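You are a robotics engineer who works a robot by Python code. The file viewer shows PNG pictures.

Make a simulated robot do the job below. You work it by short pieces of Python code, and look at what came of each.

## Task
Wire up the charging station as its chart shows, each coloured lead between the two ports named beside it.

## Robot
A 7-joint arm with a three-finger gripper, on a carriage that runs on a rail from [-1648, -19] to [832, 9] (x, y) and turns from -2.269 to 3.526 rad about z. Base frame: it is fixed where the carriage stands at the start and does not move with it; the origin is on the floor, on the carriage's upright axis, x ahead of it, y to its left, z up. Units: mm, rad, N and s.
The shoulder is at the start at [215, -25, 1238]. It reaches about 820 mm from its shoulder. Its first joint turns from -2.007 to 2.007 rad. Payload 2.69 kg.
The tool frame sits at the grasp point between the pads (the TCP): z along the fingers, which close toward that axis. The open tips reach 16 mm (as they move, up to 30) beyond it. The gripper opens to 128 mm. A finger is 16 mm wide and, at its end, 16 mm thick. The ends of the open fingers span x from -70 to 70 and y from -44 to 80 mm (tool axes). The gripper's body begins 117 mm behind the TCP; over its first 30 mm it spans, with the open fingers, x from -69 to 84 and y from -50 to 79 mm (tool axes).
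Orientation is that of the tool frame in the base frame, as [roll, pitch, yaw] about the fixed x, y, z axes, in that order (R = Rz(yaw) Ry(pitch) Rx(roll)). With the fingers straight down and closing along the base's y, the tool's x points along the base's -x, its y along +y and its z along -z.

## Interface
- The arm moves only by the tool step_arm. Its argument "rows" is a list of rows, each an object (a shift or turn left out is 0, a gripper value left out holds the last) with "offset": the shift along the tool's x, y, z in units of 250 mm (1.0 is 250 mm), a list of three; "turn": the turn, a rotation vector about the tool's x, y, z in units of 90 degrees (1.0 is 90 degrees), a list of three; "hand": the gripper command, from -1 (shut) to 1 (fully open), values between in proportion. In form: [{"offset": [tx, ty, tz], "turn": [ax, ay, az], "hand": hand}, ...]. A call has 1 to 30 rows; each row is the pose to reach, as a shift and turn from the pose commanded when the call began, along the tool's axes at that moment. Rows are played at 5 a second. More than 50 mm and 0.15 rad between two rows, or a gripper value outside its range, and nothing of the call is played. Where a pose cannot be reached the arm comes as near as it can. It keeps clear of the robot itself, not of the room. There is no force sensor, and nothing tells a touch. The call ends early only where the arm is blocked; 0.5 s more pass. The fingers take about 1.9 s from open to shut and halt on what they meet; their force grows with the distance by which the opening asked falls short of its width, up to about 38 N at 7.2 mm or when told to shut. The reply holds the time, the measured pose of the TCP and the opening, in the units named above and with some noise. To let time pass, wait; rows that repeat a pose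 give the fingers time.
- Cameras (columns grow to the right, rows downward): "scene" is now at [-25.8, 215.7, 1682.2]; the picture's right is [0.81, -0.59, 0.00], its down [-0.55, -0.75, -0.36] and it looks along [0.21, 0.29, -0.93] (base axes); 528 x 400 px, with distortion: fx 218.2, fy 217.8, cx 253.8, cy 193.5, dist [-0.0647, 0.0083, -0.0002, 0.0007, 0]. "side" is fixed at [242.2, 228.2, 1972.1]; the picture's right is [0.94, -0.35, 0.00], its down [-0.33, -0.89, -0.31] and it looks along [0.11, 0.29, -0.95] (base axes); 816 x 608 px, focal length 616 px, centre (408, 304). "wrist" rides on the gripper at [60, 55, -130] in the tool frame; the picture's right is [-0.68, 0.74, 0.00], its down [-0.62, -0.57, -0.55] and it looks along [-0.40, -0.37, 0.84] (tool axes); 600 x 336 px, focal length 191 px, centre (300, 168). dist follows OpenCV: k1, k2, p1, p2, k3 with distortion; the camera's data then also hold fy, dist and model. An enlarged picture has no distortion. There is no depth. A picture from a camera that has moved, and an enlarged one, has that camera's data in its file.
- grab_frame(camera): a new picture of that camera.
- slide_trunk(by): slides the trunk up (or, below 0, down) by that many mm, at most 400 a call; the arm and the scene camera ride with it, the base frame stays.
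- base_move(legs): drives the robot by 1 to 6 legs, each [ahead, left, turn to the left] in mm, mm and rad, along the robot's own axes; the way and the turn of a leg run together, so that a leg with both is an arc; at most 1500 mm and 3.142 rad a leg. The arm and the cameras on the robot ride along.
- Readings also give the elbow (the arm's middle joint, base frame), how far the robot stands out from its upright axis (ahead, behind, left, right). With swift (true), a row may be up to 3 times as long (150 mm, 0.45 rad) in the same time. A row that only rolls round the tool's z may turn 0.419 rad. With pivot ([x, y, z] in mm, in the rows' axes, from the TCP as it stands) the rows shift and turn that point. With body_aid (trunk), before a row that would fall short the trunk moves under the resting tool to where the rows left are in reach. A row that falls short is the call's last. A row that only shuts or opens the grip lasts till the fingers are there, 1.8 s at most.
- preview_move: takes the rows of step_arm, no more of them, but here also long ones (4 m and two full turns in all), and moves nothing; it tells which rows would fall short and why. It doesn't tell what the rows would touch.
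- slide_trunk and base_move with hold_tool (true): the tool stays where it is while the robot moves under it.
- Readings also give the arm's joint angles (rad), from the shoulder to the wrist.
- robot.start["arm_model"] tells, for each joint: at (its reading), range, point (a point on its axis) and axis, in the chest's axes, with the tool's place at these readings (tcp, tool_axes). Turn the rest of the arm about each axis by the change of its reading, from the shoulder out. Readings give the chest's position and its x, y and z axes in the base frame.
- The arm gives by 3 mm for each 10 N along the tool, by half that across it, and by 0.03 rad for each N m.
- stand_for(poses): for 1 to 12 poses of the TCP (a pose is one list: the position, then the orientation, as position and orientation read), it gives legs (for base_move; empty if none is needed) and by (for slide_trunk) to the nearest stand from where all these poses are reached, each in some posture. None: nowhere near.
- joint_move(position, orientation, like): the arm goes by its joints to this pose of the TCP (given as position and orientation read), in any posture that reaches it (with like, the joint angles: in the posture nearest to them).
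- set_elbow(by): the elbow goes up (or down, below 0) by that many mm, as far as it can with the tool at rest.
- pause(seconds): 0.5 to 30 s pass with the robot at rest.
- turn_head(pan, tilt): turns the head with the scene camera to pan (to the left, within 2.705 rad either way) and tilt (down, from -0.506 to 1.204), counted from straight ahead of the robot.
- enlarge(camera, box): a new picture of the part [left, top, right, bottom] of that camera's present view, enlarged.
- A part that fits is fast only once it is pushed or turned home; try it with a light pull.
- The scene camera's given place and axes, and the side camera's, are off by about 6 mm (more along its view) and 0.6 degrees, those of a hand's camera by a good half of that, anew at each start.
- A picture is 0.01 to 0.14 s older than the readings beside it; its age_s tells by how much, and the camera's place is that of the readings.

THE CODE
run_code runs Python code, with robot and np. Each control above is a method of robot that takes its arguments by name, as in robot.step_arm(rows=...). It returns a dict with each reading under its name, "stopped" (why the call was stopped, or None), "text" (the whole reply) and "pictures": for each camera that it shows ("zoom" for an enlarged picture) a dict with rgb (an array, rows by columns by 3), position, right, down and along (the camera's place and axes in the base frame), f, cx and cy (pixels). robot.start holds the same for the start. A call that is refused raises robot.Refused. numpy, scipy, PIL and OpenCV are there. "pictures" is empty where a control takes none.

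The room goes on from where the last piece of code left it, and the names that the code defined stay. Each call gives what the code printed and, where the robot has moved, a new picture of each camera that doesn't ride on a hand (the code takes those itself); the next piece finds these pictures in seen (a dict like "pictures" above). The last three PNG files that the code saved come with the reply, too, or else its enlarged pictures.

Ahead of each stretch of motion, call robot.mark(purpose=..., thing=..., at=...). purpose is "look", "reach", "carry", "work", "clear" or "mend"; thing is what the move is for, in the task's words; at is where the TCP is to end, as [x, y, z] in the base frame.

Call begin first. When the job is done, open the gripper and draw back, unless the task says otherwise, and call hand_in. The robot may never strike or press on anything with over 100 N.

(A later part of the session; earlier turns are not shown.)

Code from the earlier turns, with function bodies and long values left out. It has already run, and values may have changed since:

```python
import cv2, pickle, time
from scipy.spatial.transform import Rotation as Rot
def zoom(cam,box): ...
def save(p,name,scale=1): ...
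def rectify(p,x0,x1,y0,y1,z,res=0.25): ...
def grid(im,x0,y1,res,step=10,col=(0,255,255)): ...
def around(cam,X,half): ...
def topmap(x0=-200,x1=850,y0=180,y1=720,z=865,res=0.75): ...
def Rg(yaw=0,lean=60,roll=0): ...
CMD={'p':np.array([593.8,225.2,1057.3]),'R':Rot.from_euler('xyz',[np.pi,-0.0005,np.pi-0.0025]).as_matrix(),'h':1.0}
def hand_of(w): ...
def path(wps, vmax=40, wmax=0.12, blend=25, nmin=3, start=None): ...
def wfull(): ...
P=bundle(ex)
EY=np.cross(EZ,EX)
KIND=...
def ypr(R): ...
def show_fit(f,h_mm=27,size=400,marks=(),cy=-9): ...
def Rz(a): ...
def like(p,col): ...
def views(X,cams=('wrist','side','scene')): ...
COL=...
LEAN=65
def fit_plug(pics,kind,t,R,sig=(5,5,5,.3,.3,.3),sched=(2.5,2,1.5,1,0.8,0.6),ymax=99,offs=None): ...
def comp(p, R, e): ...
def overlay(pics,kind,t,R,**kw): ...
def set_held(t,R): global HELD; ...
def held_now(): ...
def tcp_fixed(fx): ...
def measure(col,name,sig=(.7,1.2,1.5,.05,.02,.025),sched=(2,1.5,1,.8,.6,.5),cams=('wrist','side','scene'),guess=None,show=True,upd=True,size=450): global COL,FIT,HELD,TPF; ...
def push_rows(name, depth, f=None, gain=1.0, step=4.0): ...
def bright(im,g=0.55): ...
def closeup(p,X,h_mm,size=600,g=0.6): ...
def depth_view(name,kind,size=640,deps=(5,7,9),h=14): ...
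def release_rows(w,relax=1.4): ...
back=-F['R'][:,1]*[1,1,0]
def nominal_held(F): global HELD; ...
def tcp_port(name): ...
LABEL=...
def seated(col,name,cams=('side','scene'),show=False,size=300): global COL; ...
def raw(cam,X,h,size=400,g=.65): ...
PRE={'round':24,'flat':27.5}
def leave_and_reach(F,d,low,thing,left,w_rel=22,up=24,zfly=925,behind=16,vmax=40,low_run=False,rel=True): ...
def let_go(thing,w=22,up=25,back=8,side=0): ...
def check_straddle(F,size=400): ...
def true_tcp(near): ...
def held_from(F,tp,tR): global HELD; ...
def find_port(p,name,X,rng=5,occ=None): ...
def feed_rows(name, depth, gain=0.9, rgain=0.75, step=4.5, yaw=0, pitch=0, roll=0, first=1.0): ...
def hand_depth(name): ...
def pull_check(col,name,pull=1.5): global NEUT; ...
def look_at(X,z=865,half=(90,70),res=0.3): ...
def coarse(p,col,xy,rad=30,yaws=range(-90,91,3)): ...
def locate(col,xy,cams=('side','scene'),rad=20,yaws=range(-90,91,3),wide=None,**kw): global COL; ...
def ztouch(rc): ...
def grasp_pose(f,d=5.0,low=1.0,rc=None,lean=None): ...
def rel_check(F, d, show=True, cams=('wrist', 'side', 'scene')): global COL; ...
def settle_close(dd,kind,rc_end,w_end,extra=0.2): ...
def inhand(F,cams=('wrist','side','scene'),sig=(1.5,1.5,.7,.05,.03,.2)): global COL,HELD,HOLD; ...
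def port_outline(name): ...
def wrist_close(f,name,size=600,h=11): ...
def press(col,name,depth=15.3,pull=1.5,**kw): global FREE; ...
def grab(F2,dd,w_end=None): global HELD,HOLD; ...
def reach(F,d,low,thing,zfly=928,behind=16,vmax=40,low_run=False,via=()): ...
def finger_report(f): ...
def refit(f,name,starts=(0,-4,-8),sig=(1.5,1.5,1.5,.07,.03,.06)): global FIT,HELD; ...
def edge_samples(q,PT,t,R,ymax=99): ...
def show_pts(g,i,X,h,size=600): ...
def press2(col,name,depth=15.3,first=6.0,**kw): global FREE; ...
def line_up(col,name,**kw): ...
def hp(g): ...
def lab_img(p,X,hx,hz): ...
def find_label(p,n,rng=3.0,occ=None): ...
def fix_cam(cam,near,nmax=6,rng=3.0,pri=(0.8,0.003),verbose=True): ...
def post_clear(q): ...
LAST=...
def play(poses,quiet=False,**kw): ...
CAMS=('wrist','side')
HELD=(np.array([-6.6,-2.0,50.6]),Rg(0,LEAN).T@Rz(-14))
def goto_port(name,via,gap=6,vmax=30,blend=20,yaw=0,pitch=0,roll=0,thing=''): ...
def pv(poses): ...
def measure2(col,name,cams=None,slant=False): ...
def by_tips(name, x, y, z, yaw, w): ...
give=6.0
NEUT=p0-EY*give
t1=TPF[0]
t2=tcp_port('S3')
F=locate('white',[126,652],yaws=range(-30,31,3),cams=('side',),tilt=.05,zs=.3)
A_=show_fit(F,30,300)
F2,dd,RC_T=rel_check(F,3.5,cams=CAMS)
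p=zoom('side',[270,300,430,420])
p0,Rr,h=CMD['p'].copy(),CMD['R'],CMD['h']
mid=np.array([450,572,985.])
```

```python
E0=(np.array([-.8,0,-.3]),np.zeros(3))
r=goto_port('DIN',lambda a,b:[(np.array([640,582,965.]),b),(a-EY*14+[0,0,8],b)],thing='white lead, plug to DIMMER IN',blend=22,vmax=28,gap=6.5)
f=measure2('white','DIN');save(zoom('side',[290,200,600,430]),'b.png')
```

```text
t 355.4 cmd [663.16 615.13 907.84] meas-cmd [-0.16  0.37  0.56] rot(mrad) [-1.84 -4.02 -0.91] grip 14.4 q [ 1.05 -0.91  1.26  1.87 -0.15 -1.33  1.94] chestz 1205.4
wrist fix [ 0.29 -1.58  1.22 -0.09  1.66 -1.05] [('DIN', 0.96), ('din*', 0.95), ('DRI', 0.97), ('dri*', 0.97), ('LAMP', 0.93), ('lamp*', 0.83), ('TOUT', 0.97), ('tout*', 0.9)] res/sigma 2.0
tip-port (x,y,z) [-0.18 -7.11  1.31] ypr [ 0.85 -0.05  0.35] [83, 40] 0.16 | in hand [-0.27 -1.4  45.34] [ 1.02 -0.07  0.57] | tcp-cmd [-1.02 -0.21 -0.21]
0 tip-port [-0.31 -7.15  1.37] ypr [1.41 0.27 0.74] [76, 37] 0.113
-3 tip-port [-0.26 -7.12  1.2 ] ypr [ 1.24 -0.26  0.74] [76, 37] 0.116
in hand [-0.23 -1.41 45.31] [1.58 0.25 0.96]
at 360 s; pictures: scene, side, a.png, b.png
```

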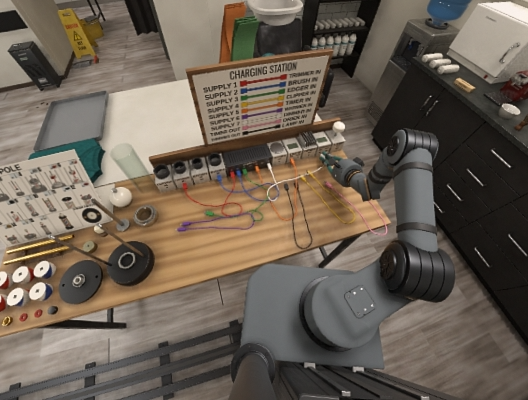

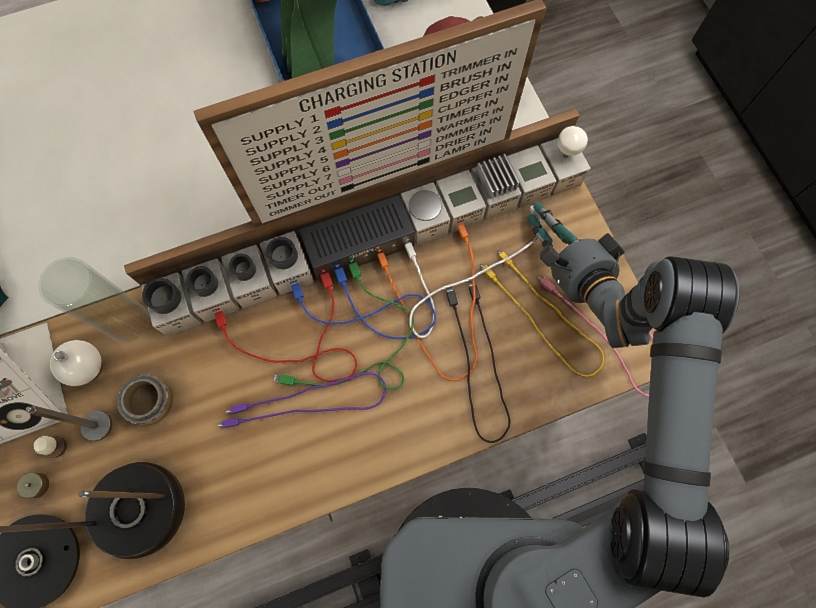

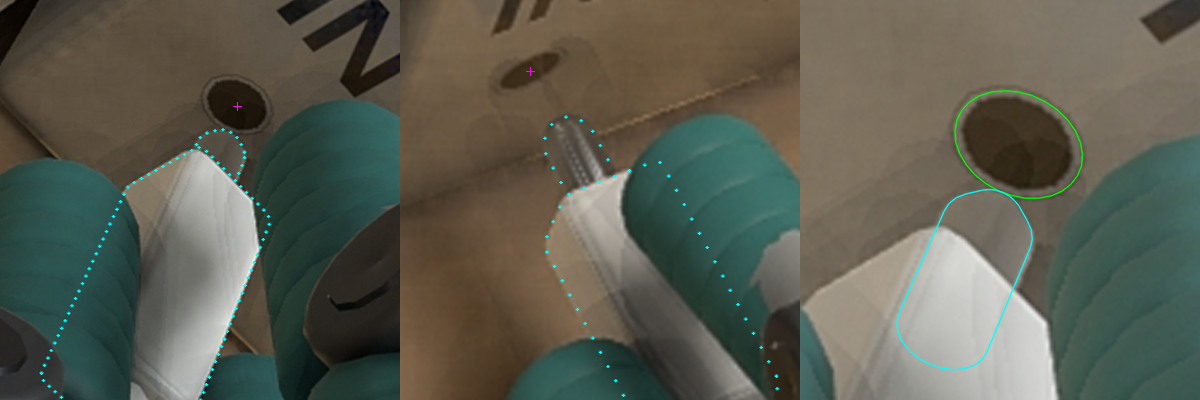

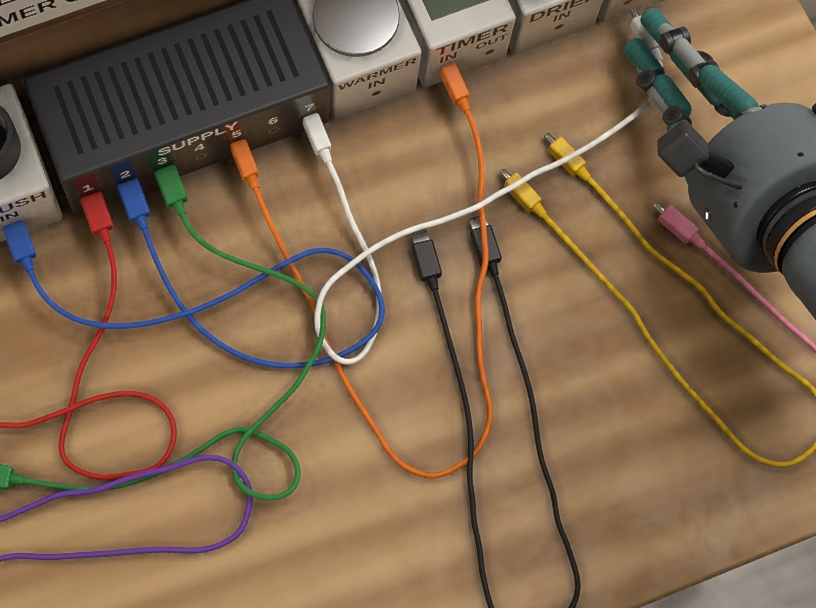

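```python
def pull_check(col,name,pull=1.5):
    global NEUT
    kind=KIND[col];dep,give,t1=hand_depth(name);A_=depth_view(name,kind,400,h=16)[1]
    if dep<8.0: save(A_,'a.png');print('NOT HOME');return False
    p0=CMD['p'].copy();NEUT=p0-EY*give
    robot.mark(purpose='work',thing='%s lead, light pull at %s'%(col,LABEL[name]),at=(NEUT-EY*pull).tolist())
    play([(p0-EY*(give+pull)*s,CMD['R'],CMD['h']) for s in (.55,1)],quiet=True);B_=depth_view(name,kind,400,h=16)[1];d2,g2,t2=hand_depth(name)
    print('hand followed the pull by %.2f of %.1f'%(dep-d2,pull));save(np.hstack([A_,B_,raw('side',P[name]-EY*14,24)]),'a.png');return True
press2('white','DIN',gain=0.75,rgain=0.5)
```

```text
t 361.5 cmd [662.66 628.32 906.92] meas-cmd [-1.86 -3.62 -0.22] rot(mrad) [-0.63 -0.98  0.27] grip 14.4 q [ 1.03 -0.9   1.27  1.85 -0.14 -1.3   1.95] chestz 1205.6
   tip by hand pose [-0.28  2.47  0.48] give [-0.08  3.51 -0.2 ]
t 364.4 cmd [662.57 637.62 906.92] meas-cmd [-2.07 -6.42 -1.12] rot(mrad) [-8.63  0.03  2.27] grip 14.4 q [ 1.01 -0.89  1.27  1.83 -0.15 -1.27  1.95] chestz 1205.5
   tip by hand pose [-0.36  8.8   0.2 ] give [-0.13  6.34 -0.22]
tcp-port [ -0.83 -40.44  21.02] tcp-cmd [-0.89 -6.53 -0.01]
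tcp-port [ -0.9  -40.66  20.62] tcp-cmd [-1.03  1.1  -0.4 ]
   tip by hand pose [-0.45  8.8   0.24] give [ 0.03 -1.31  0.18]
hand followed the pull by 0.01 of 1.5
at 373 s; pictures: scene, side, a.png
```

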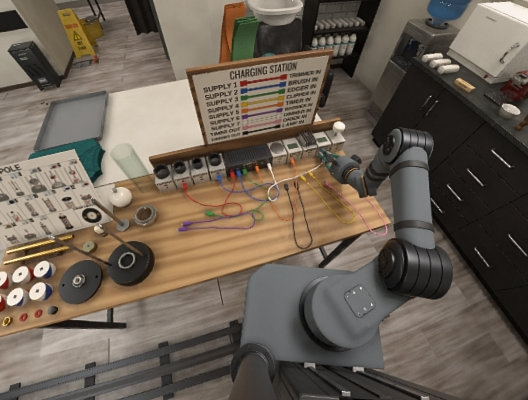

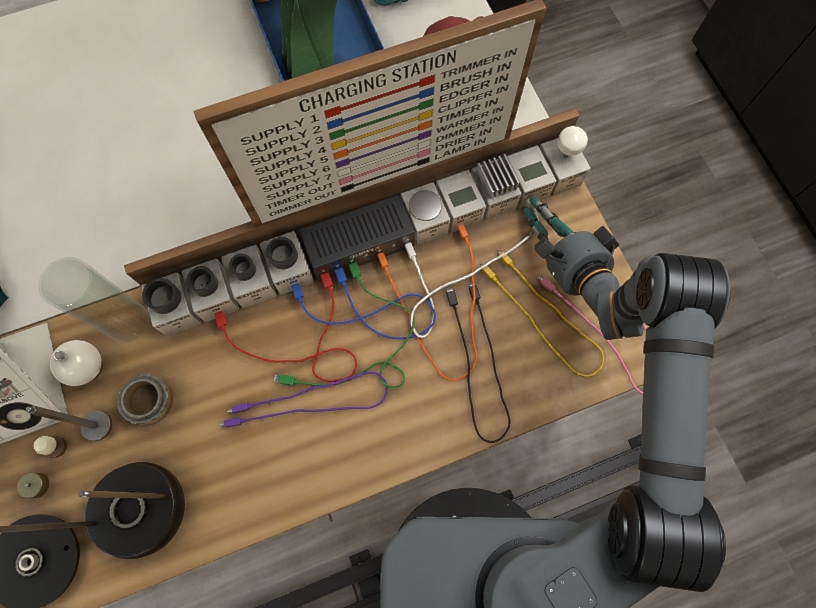

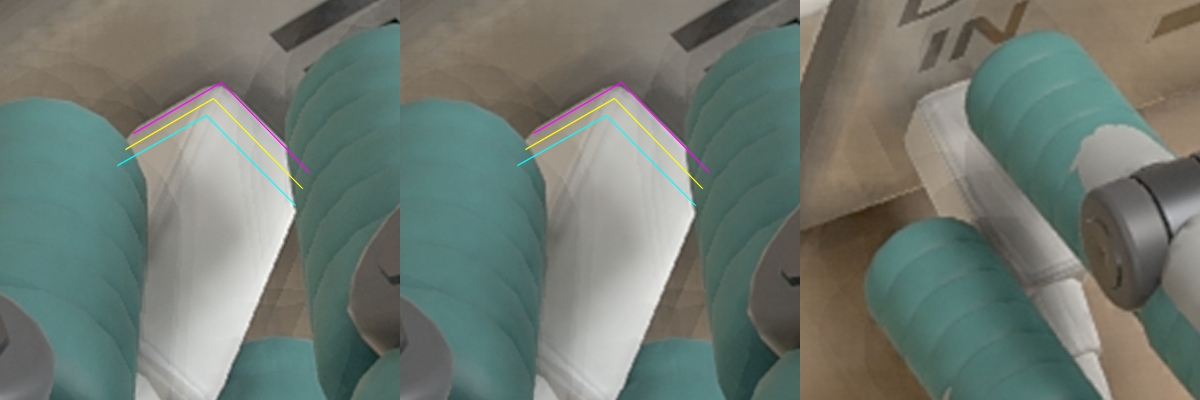

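```python
let_go('white lead, plug in DIMMER IN',w=21,up=28,back=12);HOLD=None
p=around('side',[520,565,868],80);save(grid(rectify(p,420,620,505,630,868,0.2),420,630,0.2),'a.png')
F=locate('yellow',[530,578],yaws=range(0,41,2),cams=('side',),rad=12);save(np.hstack([show_fit(F,30,400),raw('wrist',np.array([555,575,866.]),50)]),'b.png')
```

```text
yellow coarse 1.13 [529.  577.5] 20 fit [529.28 577.95 865.7 ] [18.99  0.07  0.03] [74] 0.08
at 375 s; pictures: scene, side, a.png, b.png
```

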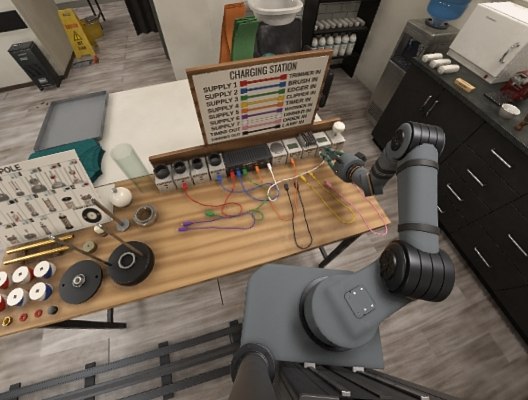

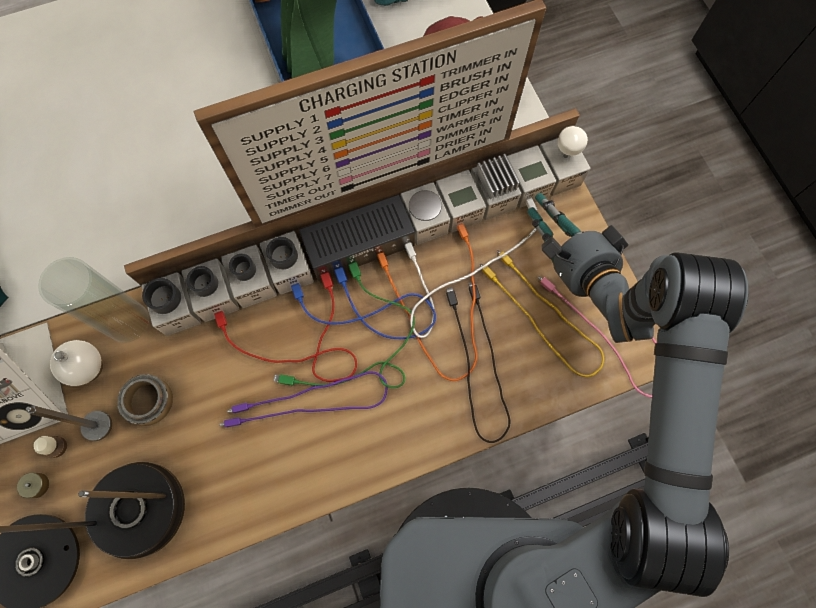

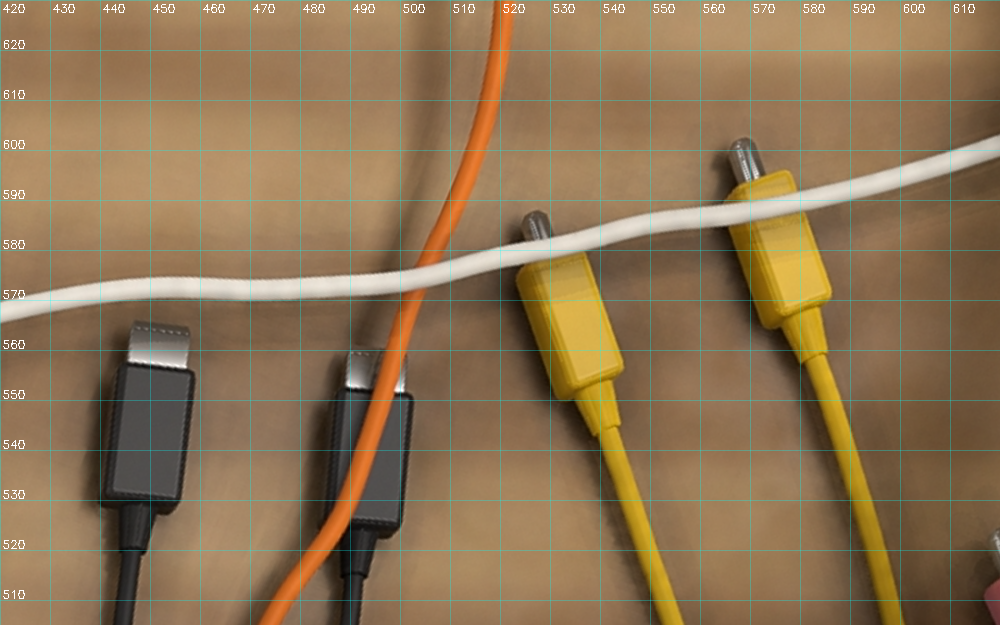

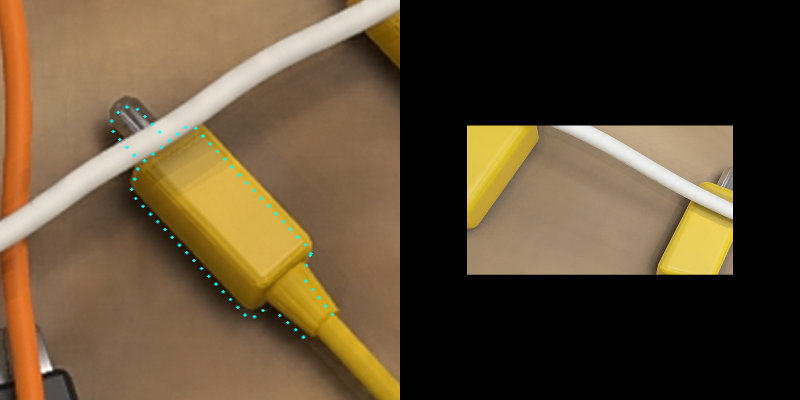

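```python
_gp=grasp_pose
def grasp_pose(f,d=5.0,low=1.0,rc=None,lean=None):
    if not f.get('neck'): return _gp(f,d,low,rc)
    R=Rg(ypr(f['R'])[0],LEAN);p=f['t']+f['R']@[0,-27.6-d,0]-R@[0,-6.3,29.3];p[2]=ztouch(rc or 12.6)+low;return p,R
def rel_check(F,d,show=True,cams=('wrist','side')):
    global COL;COL=F['col'];fx={c:fix_cam(c,F['t'],nmax=5,pri=(0.8,0.003) if c=='wrist' else (1.5,0.0005),verbose=False)[0] for c in cams}
    tp,tR=tcp_fixed(fx['wrist']);vv=views(F['t']+F['R']@[0,-12,0],cams)
    for p in vv: p['fix']=fx[p['cam']]
    f=fit_plug(vv[:1],F['kind'],F['t'],F['R'],sig=(1.5,1.5,.05,.004,.004,.02),sched=(2.5,2,1.5,1,.7,.5))
    for k in ('psi','col','neck'): f[k]=F.get(k,0)
    gp,gR=grasp_pose(f,d,0,rc=LAST['grip_width']/2+8);dd=gp-tp
    print('plug',f['t'],'moved',f['t']-F['t'],round(ypr(f['R'])[0],1),f['n'],round(f['err'],2),'| shift wanted',dd,'hand yaw err',round(ypr(gR@tR.T)[0],1),'| tcp-cmd',tp-CMD['p'])
    if show: save(overlay(vv,F['kind'],f['t'],f['R'],h_mm=30,size=400,cy=-14),'a.png')
    return f,dd,(tp,tR)
F['t'][:2]=[529.7,578.8];F['neck']=True;PRE['round']=18
E0=(np.array([-.8,0,0.]),np.zeros(3))
r=reach(F,1.8,1.8,'yellow lead, first plug',zfly=930,behind=8,vmax=34);F2,dd,RC_T=rel_check(F,1.8)
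```

```text
t 377.5 cmd [547.84 528.41 888.8 ] meas-cmd [-0.44  0.49 -0.9 ] rot(mrad) [4.23 0.4  1.12] grip 18.6 q [ 1.15 -1.02  1.33  2.1  -0.29 -1.6   1.83] chestz 1206.2
plug [529.67 579.61 865.71] moved [-0.03  0.81  0.  ] 20.3 [113] 0.07 | shift wanted [ 1.1   1.28 -1.84] hand yaw err 1.3 | tcp-cmd [-0.81 -0.07  0.17]
at 378 s; pictures: scene, side, a.png
```

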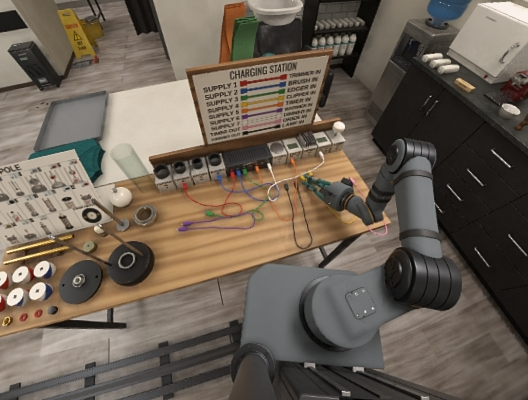

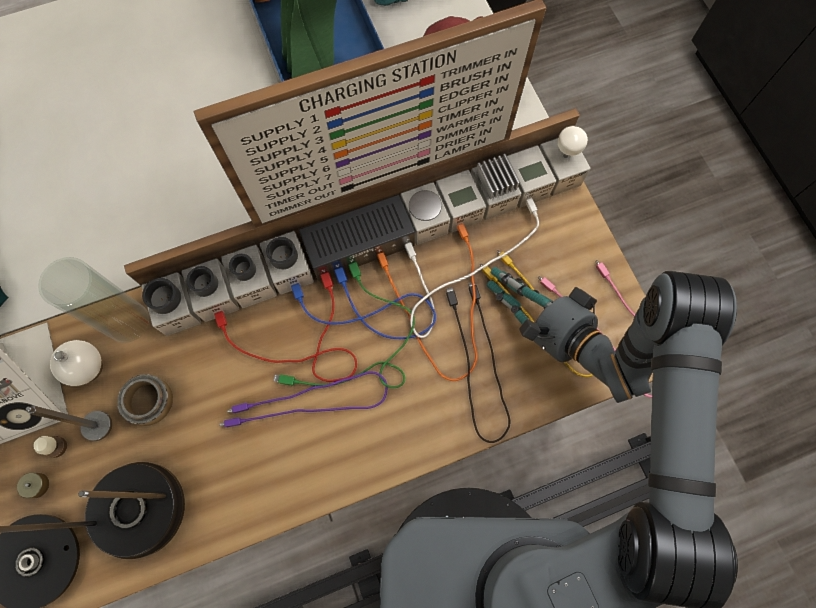

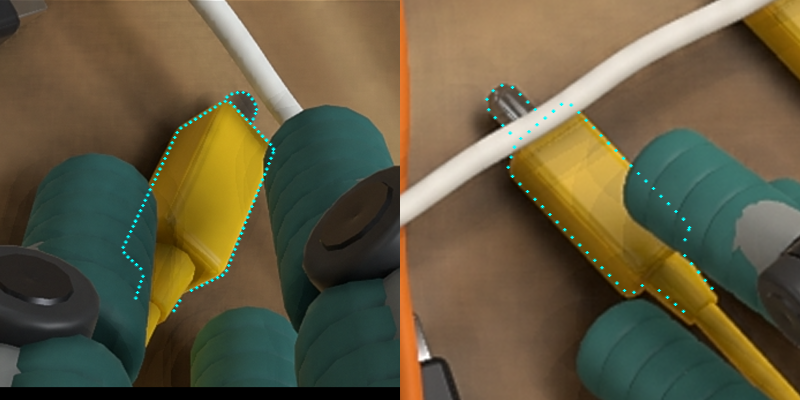

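```python
def grab_neck(F2,dd):
    global HELD,HOLD
    p,R=CMD['p'],CMD['R'];rise=0.453*(LAST['grip_width']/2+8-12.6)+0.2
    play([(p+dd-[0,0,rise*0.5],R,CMD['h']),(p+dd-[0,0,rise],R,hand_of(1.5))])
    tp,tR=RC_T[0]+dd-[0,0,rise-0.6],RC_T[1];t=tR.T@(F2['t']-tp);t[0]=-0.3;HELD=(t,Rg(0,LEAN).T);HOLD='round';print('held',t)
grab_neck(F2,np.array([0.7,0.7,-1.7]))
assert 7.5<LAST['grip_width']<12
p0,Rr=CMD['p'].copy(),CMD['R'];back=-F2['R'][:,1]*[1,1,0];E0=(np.array([-.2,0.2,-.3]),np.zeros(3))
r=goto_port('S4',lambda a,b:[(p0+back*20+[0,0,4],Rr),(p0+back*20+[-14,8,62],Rr),(np.array([345,566,948.]),b),(a-EY*14+[0,0,6],b)],thing='yellow lead, plug to SUPPLY 4',blend=14,vmax=32,gap=9)
f=measure2('yellow','S4',slant=True);finger_report(f)
```

```text
t 378.4 cmd [548.54 529.11 884.77] meas-cmd [ 0.26 -0.11  0.93] rot(mrad) [ 3.58  2.29 -0.88] grip 7.5 q [ 1.15 -1.02  1.34  2.09 -0.29 -1.6   1.82] chestz 1204.9
held [-0.3   4.42 57.08]
Traceback (most recent call last):
  File "code93", line 8, in <module>
    assert 7.5<LAST['grip_width']<12
           ^^^^^^^^^^^^^^^^^^^^^^^^^
AssertionError
at 379 s; pictures: scene, side
```

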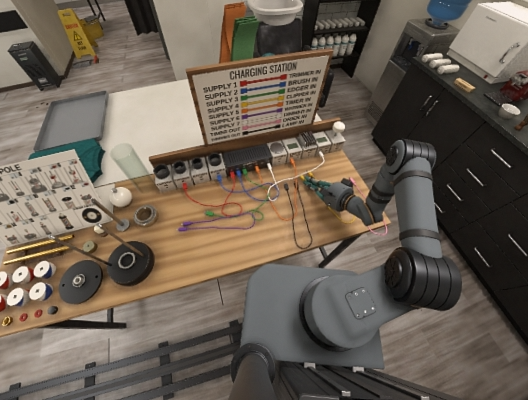

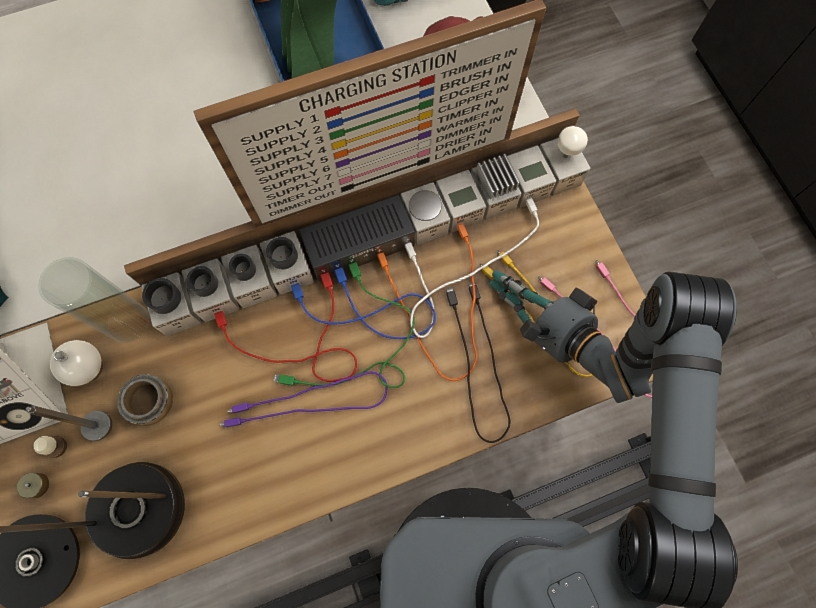

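```python
vv=views(F2['t']+F2['R']@[0,-18,0],CAMS);save(overlay(vv,'round',F2['t'],F2['R'],h_mm=28,size=500,cy=-18),'a.png')
```

```text
at 381 s; pictures: a.png
```

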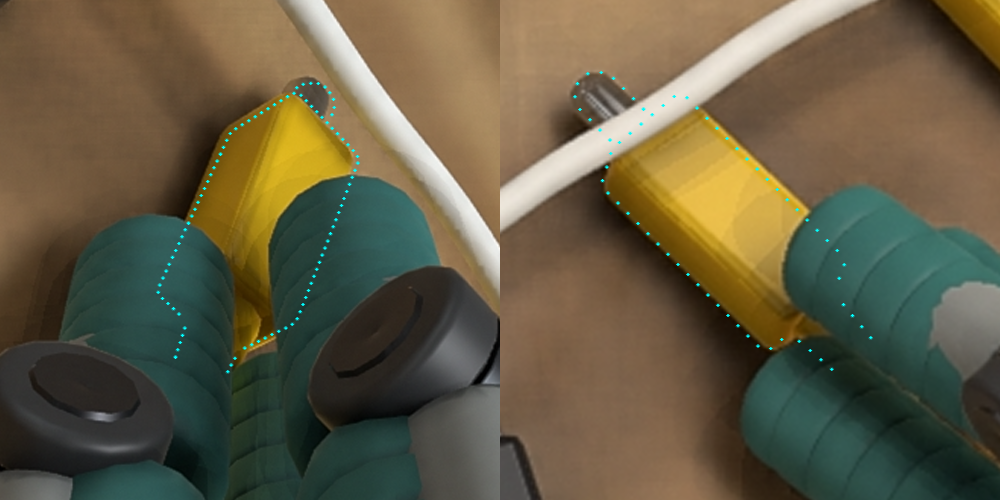

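```python
p0,Rr,h=CMD['p'].copy(),CMD['R'],CMD['h'];back=-F2['R'][:,1]*[1,1,0];E0=(np.array([-.2,0.2,-.3]),np.zeros(3))
robot.mark(purpose='carry',thing='yellow lead, plug to SUPPLY 4',at=(p0+back*22+[0,0,30]).tolist())
r=play(path([(p0+back*20+[0,0,3],Rr,h),(p0+back*22+[0,0,30],Rr,h)],vmax=16,blend=8))
t,R=held_now();vv=views(t+R@[0,-14,0],CAMS);save(overlay(vv,'round',t,R,h_mm=28,size=500,cy=-14),'a.png')
```

```text
t 383.0 cmd [556.16 508.47 914.77] meas-cmd [ 0.34 -1.07  0.03] rot(mrad) [ 0.45 -0.9   0.12] grip 6.1 q [ 1.23 -1.05  1.23  2.2  -0.34 -1.58  1.81] chestz 1203.4
at 384 s; pictures: scene, side, a.png
```

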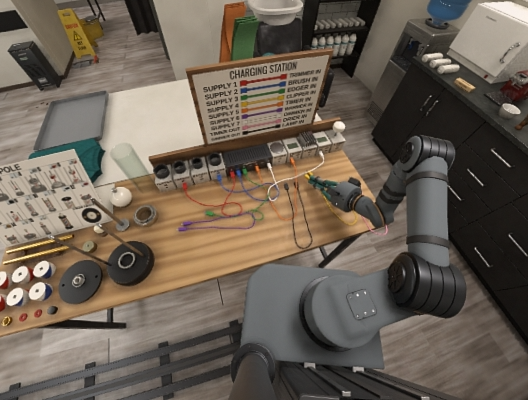

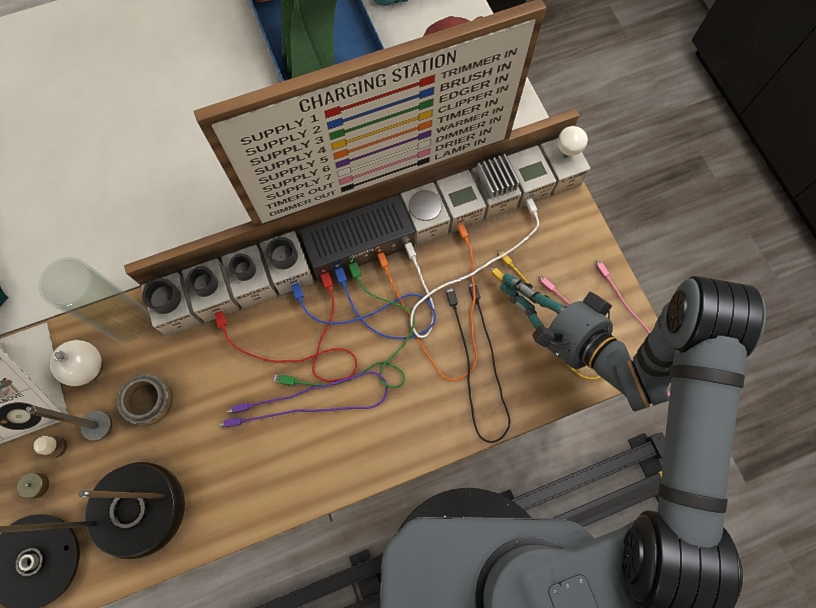

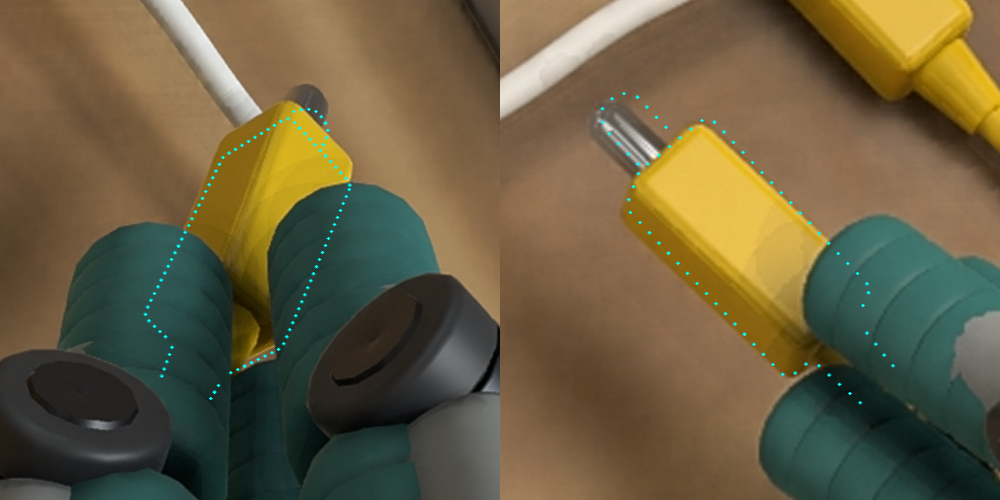

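```python
w1=zoom('wrist',[250,130,350,186]);time.sleep(2.0);w2=zoom('wrist',[250,130,350,186])
a_,b_=like(w1,'yellow'),like(w2,'yellow');print('image shift',cv2.phaseCorrelate(a_,b_),np.abs(a_-b_).mean())
COL='yellow';f=fit_plug(vv,'round',t+[-1,0,1.5],R@Rot.from_euler('x',4,degrees=True).as_matrix(),sig=(2,2,2,.1,.05,.1),sched=(3,2,1.5,1,.7));set_held(f['t'],f['R']);print(f['n'],f['err']);save(show_fit(f,28,400,cy=-14),'a.png')
```

```text
image shift ((0.02600277062396117, -0.025983119745660588), 1.0082271282407973) 0.00026376604
held: t [ 1.77  6.59 55.52] ypr in nominal grip [ 3.04 -0.25  3.04]
[100, 103] 0.0790080903465937
at 388 s; pictures: a.png
```

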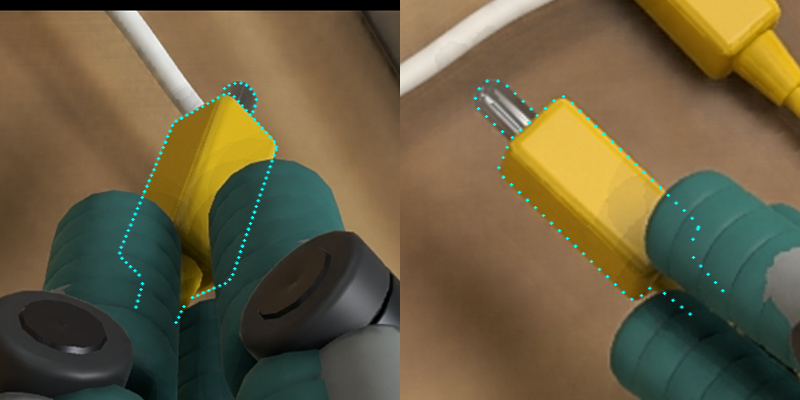

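```python
HELD=(HELD[0],Rg(0,LEAN).T@Rz(3));p0,Rr=CMD['p'].copy(),CMD['R']
r=goto_port('S4',lambda a,b:[(p0+[-18,18,34],Rr),(np.array([345,562,948.]),b),(a-EY*14+[0,0,6],b)],thing='yellow lead, plug to SUPPLY 4',blend=18,vmax=32,gap=9)
f=measure2('yellow','S4',slant=True);finger_report(f)
```

```text
t 392.3 cmd [324.1  597.02 903.71] meas-cmd [-0.8   0.28 -0.01] rot(mrad) [-0.   -3.   -2.73] grip 2.5 q [ 0.73 -1.81  1.26  2.05  1.14 -1.5   2.13] chestz 1203.4
wrist fix [-0.26  0.62  0.3   0.68  0.95 -0.35] [('S4', 0.86), ('s4*', 0.99), ('s5*', 0.98), ('S6', 0.87), ('s6*', 0.98), ('s2*', 0.99), ('s1*', 0.98), ('s7*', 0.95)] res/sigma 0.7
tip-port (x,y,z) [ -2.16 -10.36   3.7 ] ypr [ 6.18  0.61 -0.22] [7, 7] 0.21 | in hand [ 2.61  8.48 53.06] [ 9.28  0.49 -0.04] | tcp-cmd [-0.62  0.24  0.43]
0 tip-port [ -1.98 -10.78   3.8 ] ypr [ 6.27  0.47 -0.23] [1, 5] 0.05
-3 tip-port [ -2.03 -10.18   2.21] ypr [ 6.06 -2.26 -0.22] [0, 5] 0.084
in hand [ 2.39  8.42 52.64] [ 9.38  0.36 -0.05]
   left finger end from rear face centre [-9.89  1.8  -1.79]
   right finger end from rear face centre [ 5.92 -0.81 -1.79]
   upper finger end from rear face centre [-1.02  6.36 10.75]
at 392 s; pictures: scene, side, a.png
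```

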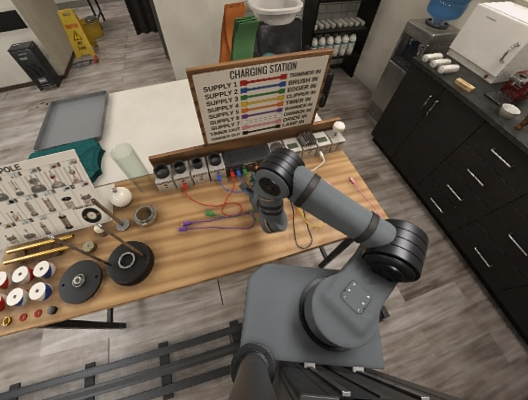

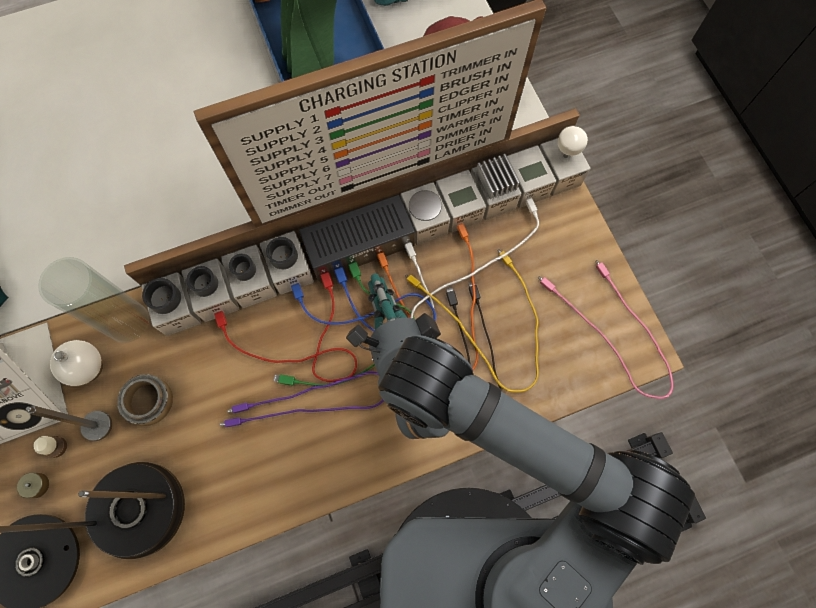

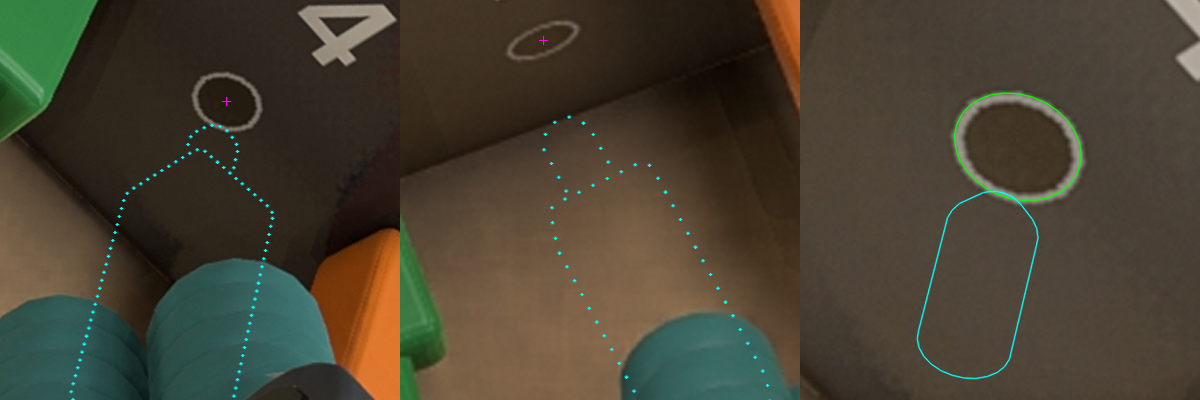

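```python
HOLD=None
p=around('side',[420,580,868],75);save(grid(rectify(p,340,530,510,675,870,0.2),340,675,0.2),'a.png')
save(wfull(),'b.png',2);save(around('scene',[410,590,868],44),'c.png',1.5)
```

```text
at 392 s; pictures: a.png, b.png, c.png
```

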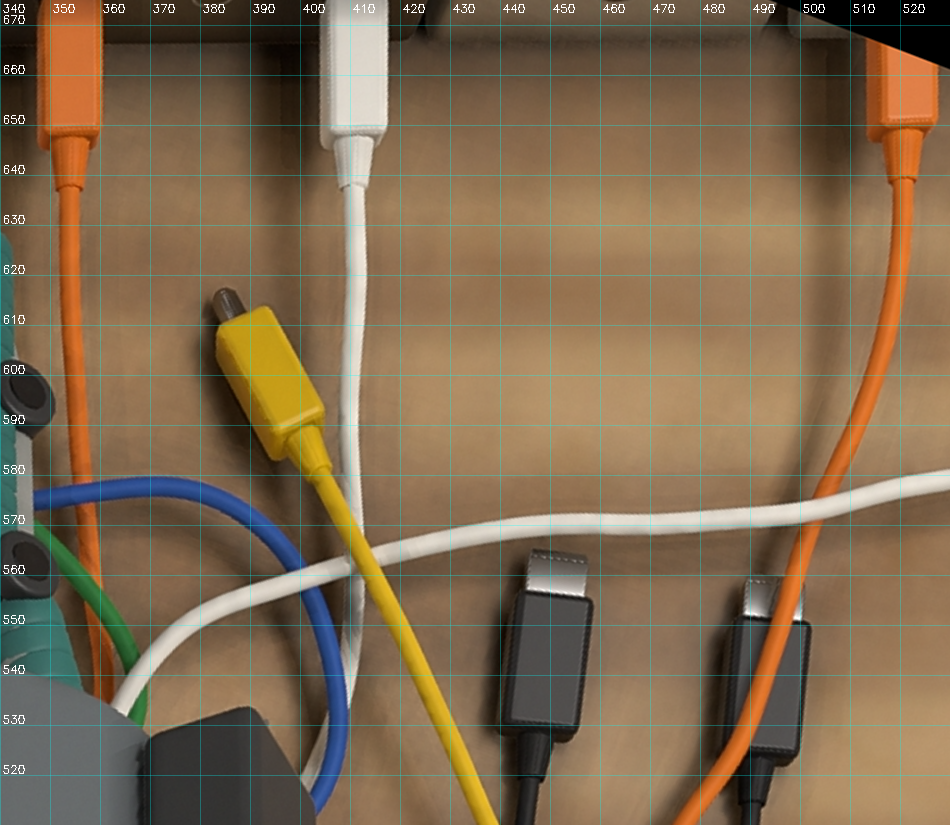

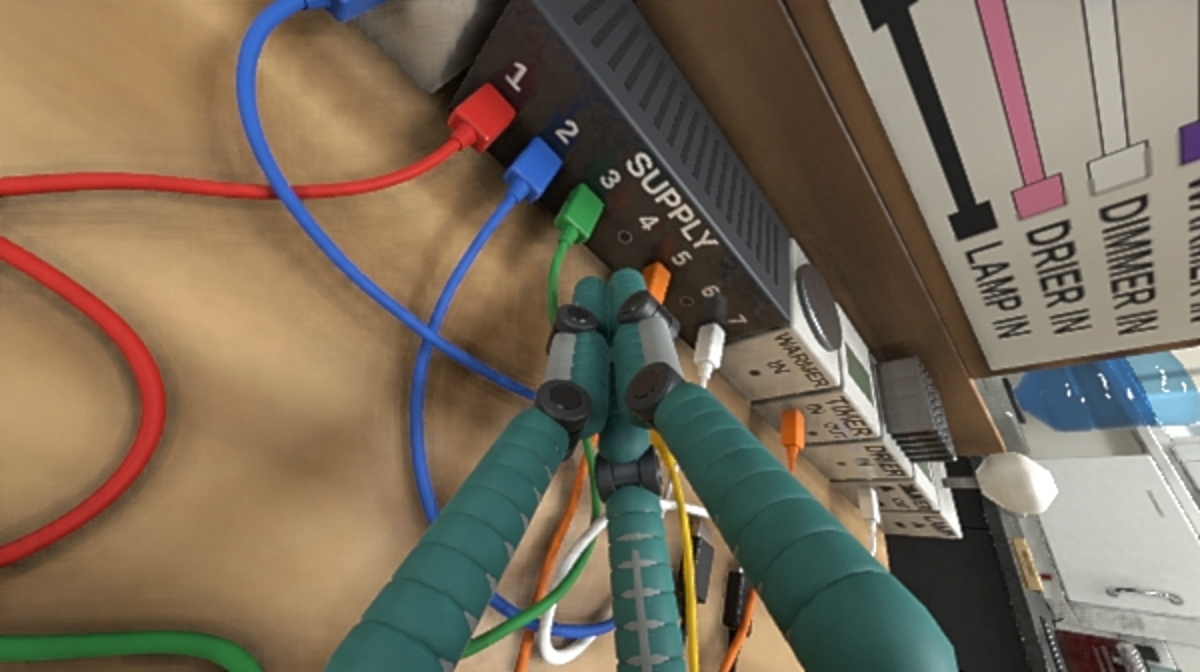

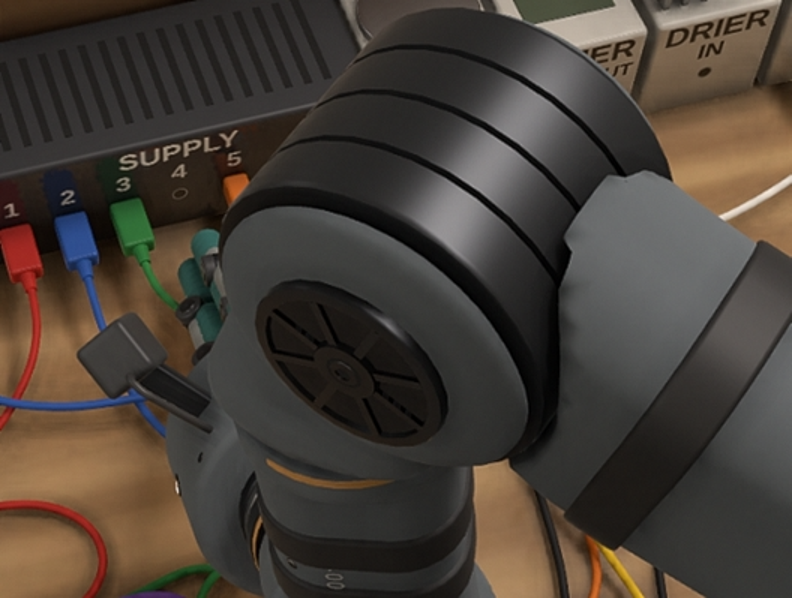

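```python
PRE['round']=21;E0=(np.array([-.6,0.2,.2]),np.zeros(3))
Fg=dict(t=np.array([388.5,609,866.]),R=Rz(24),kind='round',col='yellow');gp,gR=grasp_pose(Fg,4,0,rc=18.5);hov=gp+[4,-10,36];h=hand_of(21)
robot.mark(purpose='mend',thing='yellow lead, pick the fallen plug up again',at=hov.tolist())
r=play(path([(CMD['p']+[2,-6,30],CMD['R'],h),(hov,gR,h)],vmax=24,blend=12)+[(hov,gR,h)])
COL='yellow';fx=fix_cam('wrist',Fg['t'])[0];vv=views(Fg['t']+Fg['R']@[0,-12,3],CAMS);vv[0]['fix']=fx
best=None
for pit in (0,-8,-16):
    for ro in (-10,0,10):
        R=Rz(24)@Rot.from_euler('XY',[pit,ro],degrees=True).as_matrix();f=fit_plug(vv,'round',Fg['t'],R,sig=(3,3,1,.15,.15,.08),sched=(3,2.5,2,1.5,1,.7));sc=sum(f['n'])/(1+5*f['err'])
        print(pit,ro,f['t'],ypr(f['R']),f['n'],round(f['err'],2))
        if best is None or sc>best[0]: best=(sc,f)
f=best[1];save(show_fit(f,40,600,cy=-18),'a.png')
```

```text
t 394.5 cmd [408.74 562.52 923.68] meas-cmd [-1.14  0.18  0.22] rot(mrad) [-1.4  -3.91 -0.29] grip 21.2 q [ 1.   -1.34  1.2   2.27  0.12 -1.71  1.95] chestz 1201.2
wrist fix [ 0.11 -0.1   0.48  0.58  0.88 -0.71] [('S6', 0.88), ('s6*', 0.98), ('s7*', 0.9), ('s5*', 0.98), ('S4', 0.88), ('s4*', 0.98), ('warm*', 0.95), ('s3*', 0.98)] res/sigma 0.6
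0 -10 [387.58 610.37 866.06] [ 26.65 -14.91   4.92] [0, 65] 0.13
0 0 [387.62 610.38 866.1 ] [ 26.42 -15.31   6.64] [0, 69] 0.11
0 10 [387.67 610.39 866.12] [ 26.4  -16.01   8.41] [0, 65] 0.13
-8 -10 [387.65 610.37 865.9 ] [ 26.39 -15.63   4.36] [0, 67] 0.11
-8 0 [387.7  610.39 865.92] [ 26.19 -16.25   6.91] [0, 66] 0.12
-8 10 [387.73 610.39 865.94] [ 26.2  -16.98   8.72] [0, 63] 0.15
-16 -10 [387.67 610.46 865.7 ] [ 26.37 -16.19   5.47] [0, 65] 0.12
-16 0 [387.75 610.45 865.73] [ 25.89 -16.93   6.89] [0, 67] 0.13
-16 10 [387.81 610.41 865.77] [ 25.86 -17.77   8.59] [0, 64] 0.14
at 394 s; pictures: scene, side, a.png
```

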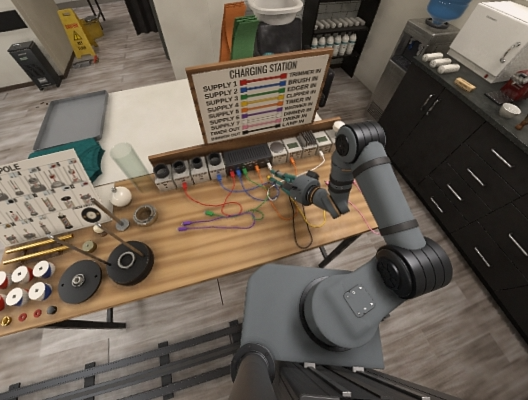

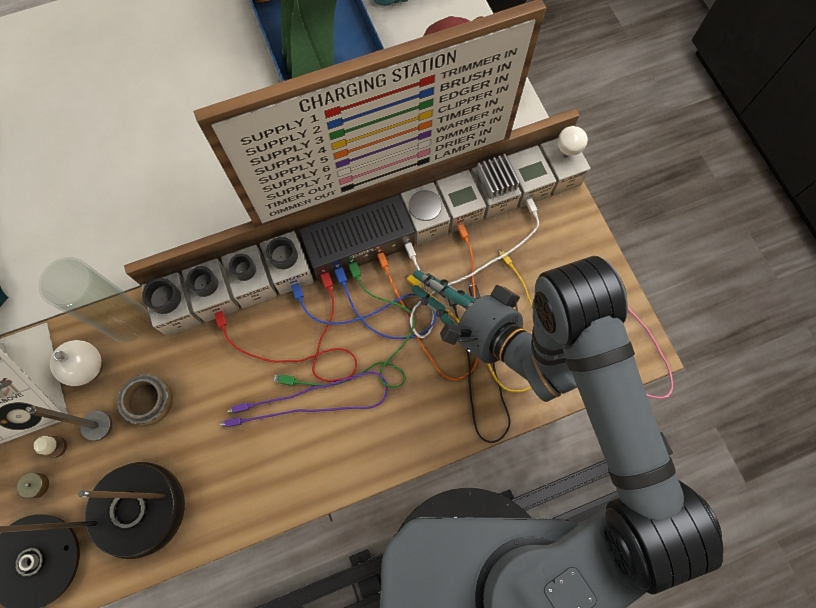

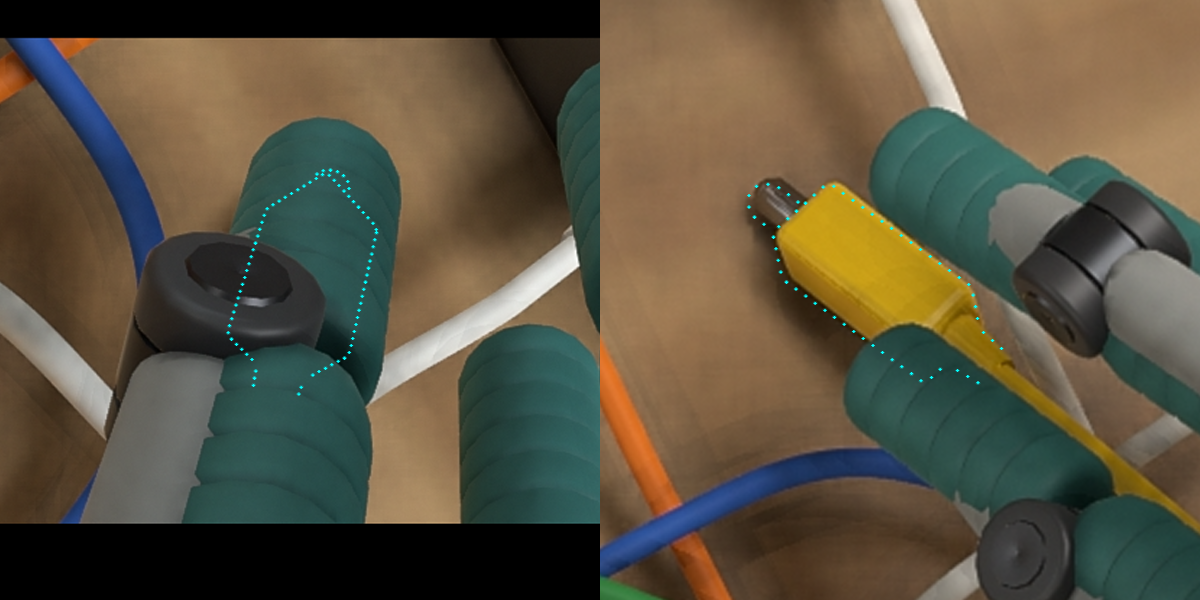

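```python
fs=fix_cam('scene',Fg['t'],pri=(2,.002),rng=4)[0];vv=views(Fg['t']+Fg['R']@[0,-12,3],('side','scene'));vv[1]['fix']=fs
for pit in (-8,-16):
    R=Rz(25)@Rot.from_euler('XY',[pit,0],degrees=True).as_matrix();f=fit_plug(vv,'round',[388,610,866],R,sig=(3,3,.7,.15,.1,.08),sched=(2.5,2,1.5,1,.7));print(f['t'],ypr(f['R']),f['n'],round(f['err'],2))
save(show_fit(f,45,600,cy=-18),'a.png');FY=f
```

```text
scene fix [ 0.36 -0.16 -0.66  0.34  0.61 -0.72] [('S6', 0.76), ('s6*', 0.95), ('s7*', 0.9), ('s5*', 0.92), ('S4', 0.77), ('s4*', 0.94)] res/sigma 0.7
[387.46 610.49 865.91] [ 26.94 -15.13   6.  ] [67, 21] 0.14
[387.56 610.45 865.93] [ 26.64 -16.05   6.22] [62, 20] 0.17
at 394 s; pictures: a.png
```

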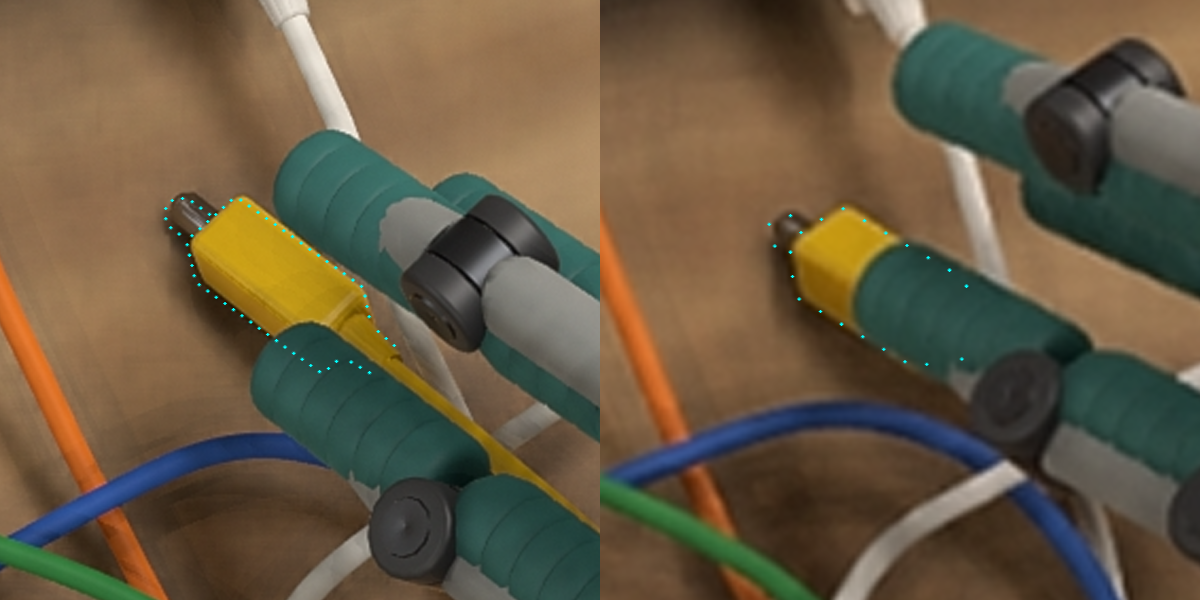

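```python
def tilted_grasp(t,R,ahead=8.0,up=3.5,side=0):
    y,pt,_=ypr(R);R=Rz(y)@Rot.from_euler('x',pt,degrees=True).as_matrix();Rt=R@Rg(0,LEAN)
    return t+R@[side,-27.6+ahead,up]-Rt@[0,-7.6,29.3],Rt
Rp=Rz(26.3)@Rot.from_euler('x',-14.5,degrees=True).as_matrix();tpg=np.array([387.7,610.6,865.9])
gp,gR=tilted_grasp(tpg,Rp,side=-0.9,up=4.8);a,b=comp(gp,gR,E0)
robot.mark(purpose='mend',thing='yellow lead, pick the fallen plug up again',at=gp.tolist())
r=play(path([(a+[1,-2,16],b,h),(a,b,h)],vmax=12,blend=6)+[(a,b,h)])
fx=fix_cam('wrist',tpg)[0];vv=views(tpg+Rp@[0,-12,0],('wrist','side','scene'));vv[0]['fix']=fx;vv[2]['fix']=fix_cam('scene',tpg,pri=(2,.002),rng=4,verbose=False)[0]
f=fit_plug(vv[:2],'round',tpg,Rp,sig=(1.5,1.5,.6,.1,.06,.05),sched=(3,2.5,2,1.5,1,.7));print(f['t'],ypr(f['R']),f['n'],round(f['err'],2));tp,tR=tcp_fixed(fx)
print('shift wanted',tilted_grasp(f['t'],f['R'])[0]-tp,'tcp-cmd',tp-CMD['p']);save(overlay(vv,'round',f['t'],f['R'],h_mm=32,size=450,cy=-16),'a.png')
```

```text
t 395.9 cmd [403.24 578.13 899.76] meas-cmd [-0.54  0.67  0.44] rot(mrad) [ 0.16 -4.38 -1.43] grip 21.2 q [ 0.79 -1.15  1.05  2.26 -0.08 -1.21  1.81] chestz 1201.2
wrist fix [-0.35 -1.17  0.28  0.11 -0.32 -0.5 ] [('S6', 0.89), ('s6*', 0.98), ('s7*', 0.93), ('s5*', 0.97), ('S4', 0.89), ('s4*', 0.98), ('WARM', 0.97), ('warm*', 0.98)] res/sigma 0.6
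[387.85 610.06 866.69] [ 26.49 -15.86   2.87] [125, 47] 0.17
shift wanted [0.23 0.33 0.44] tcp-cmd [0.02 0.19 0.13]
at 396 s; pictures: scene, side, a.png
```

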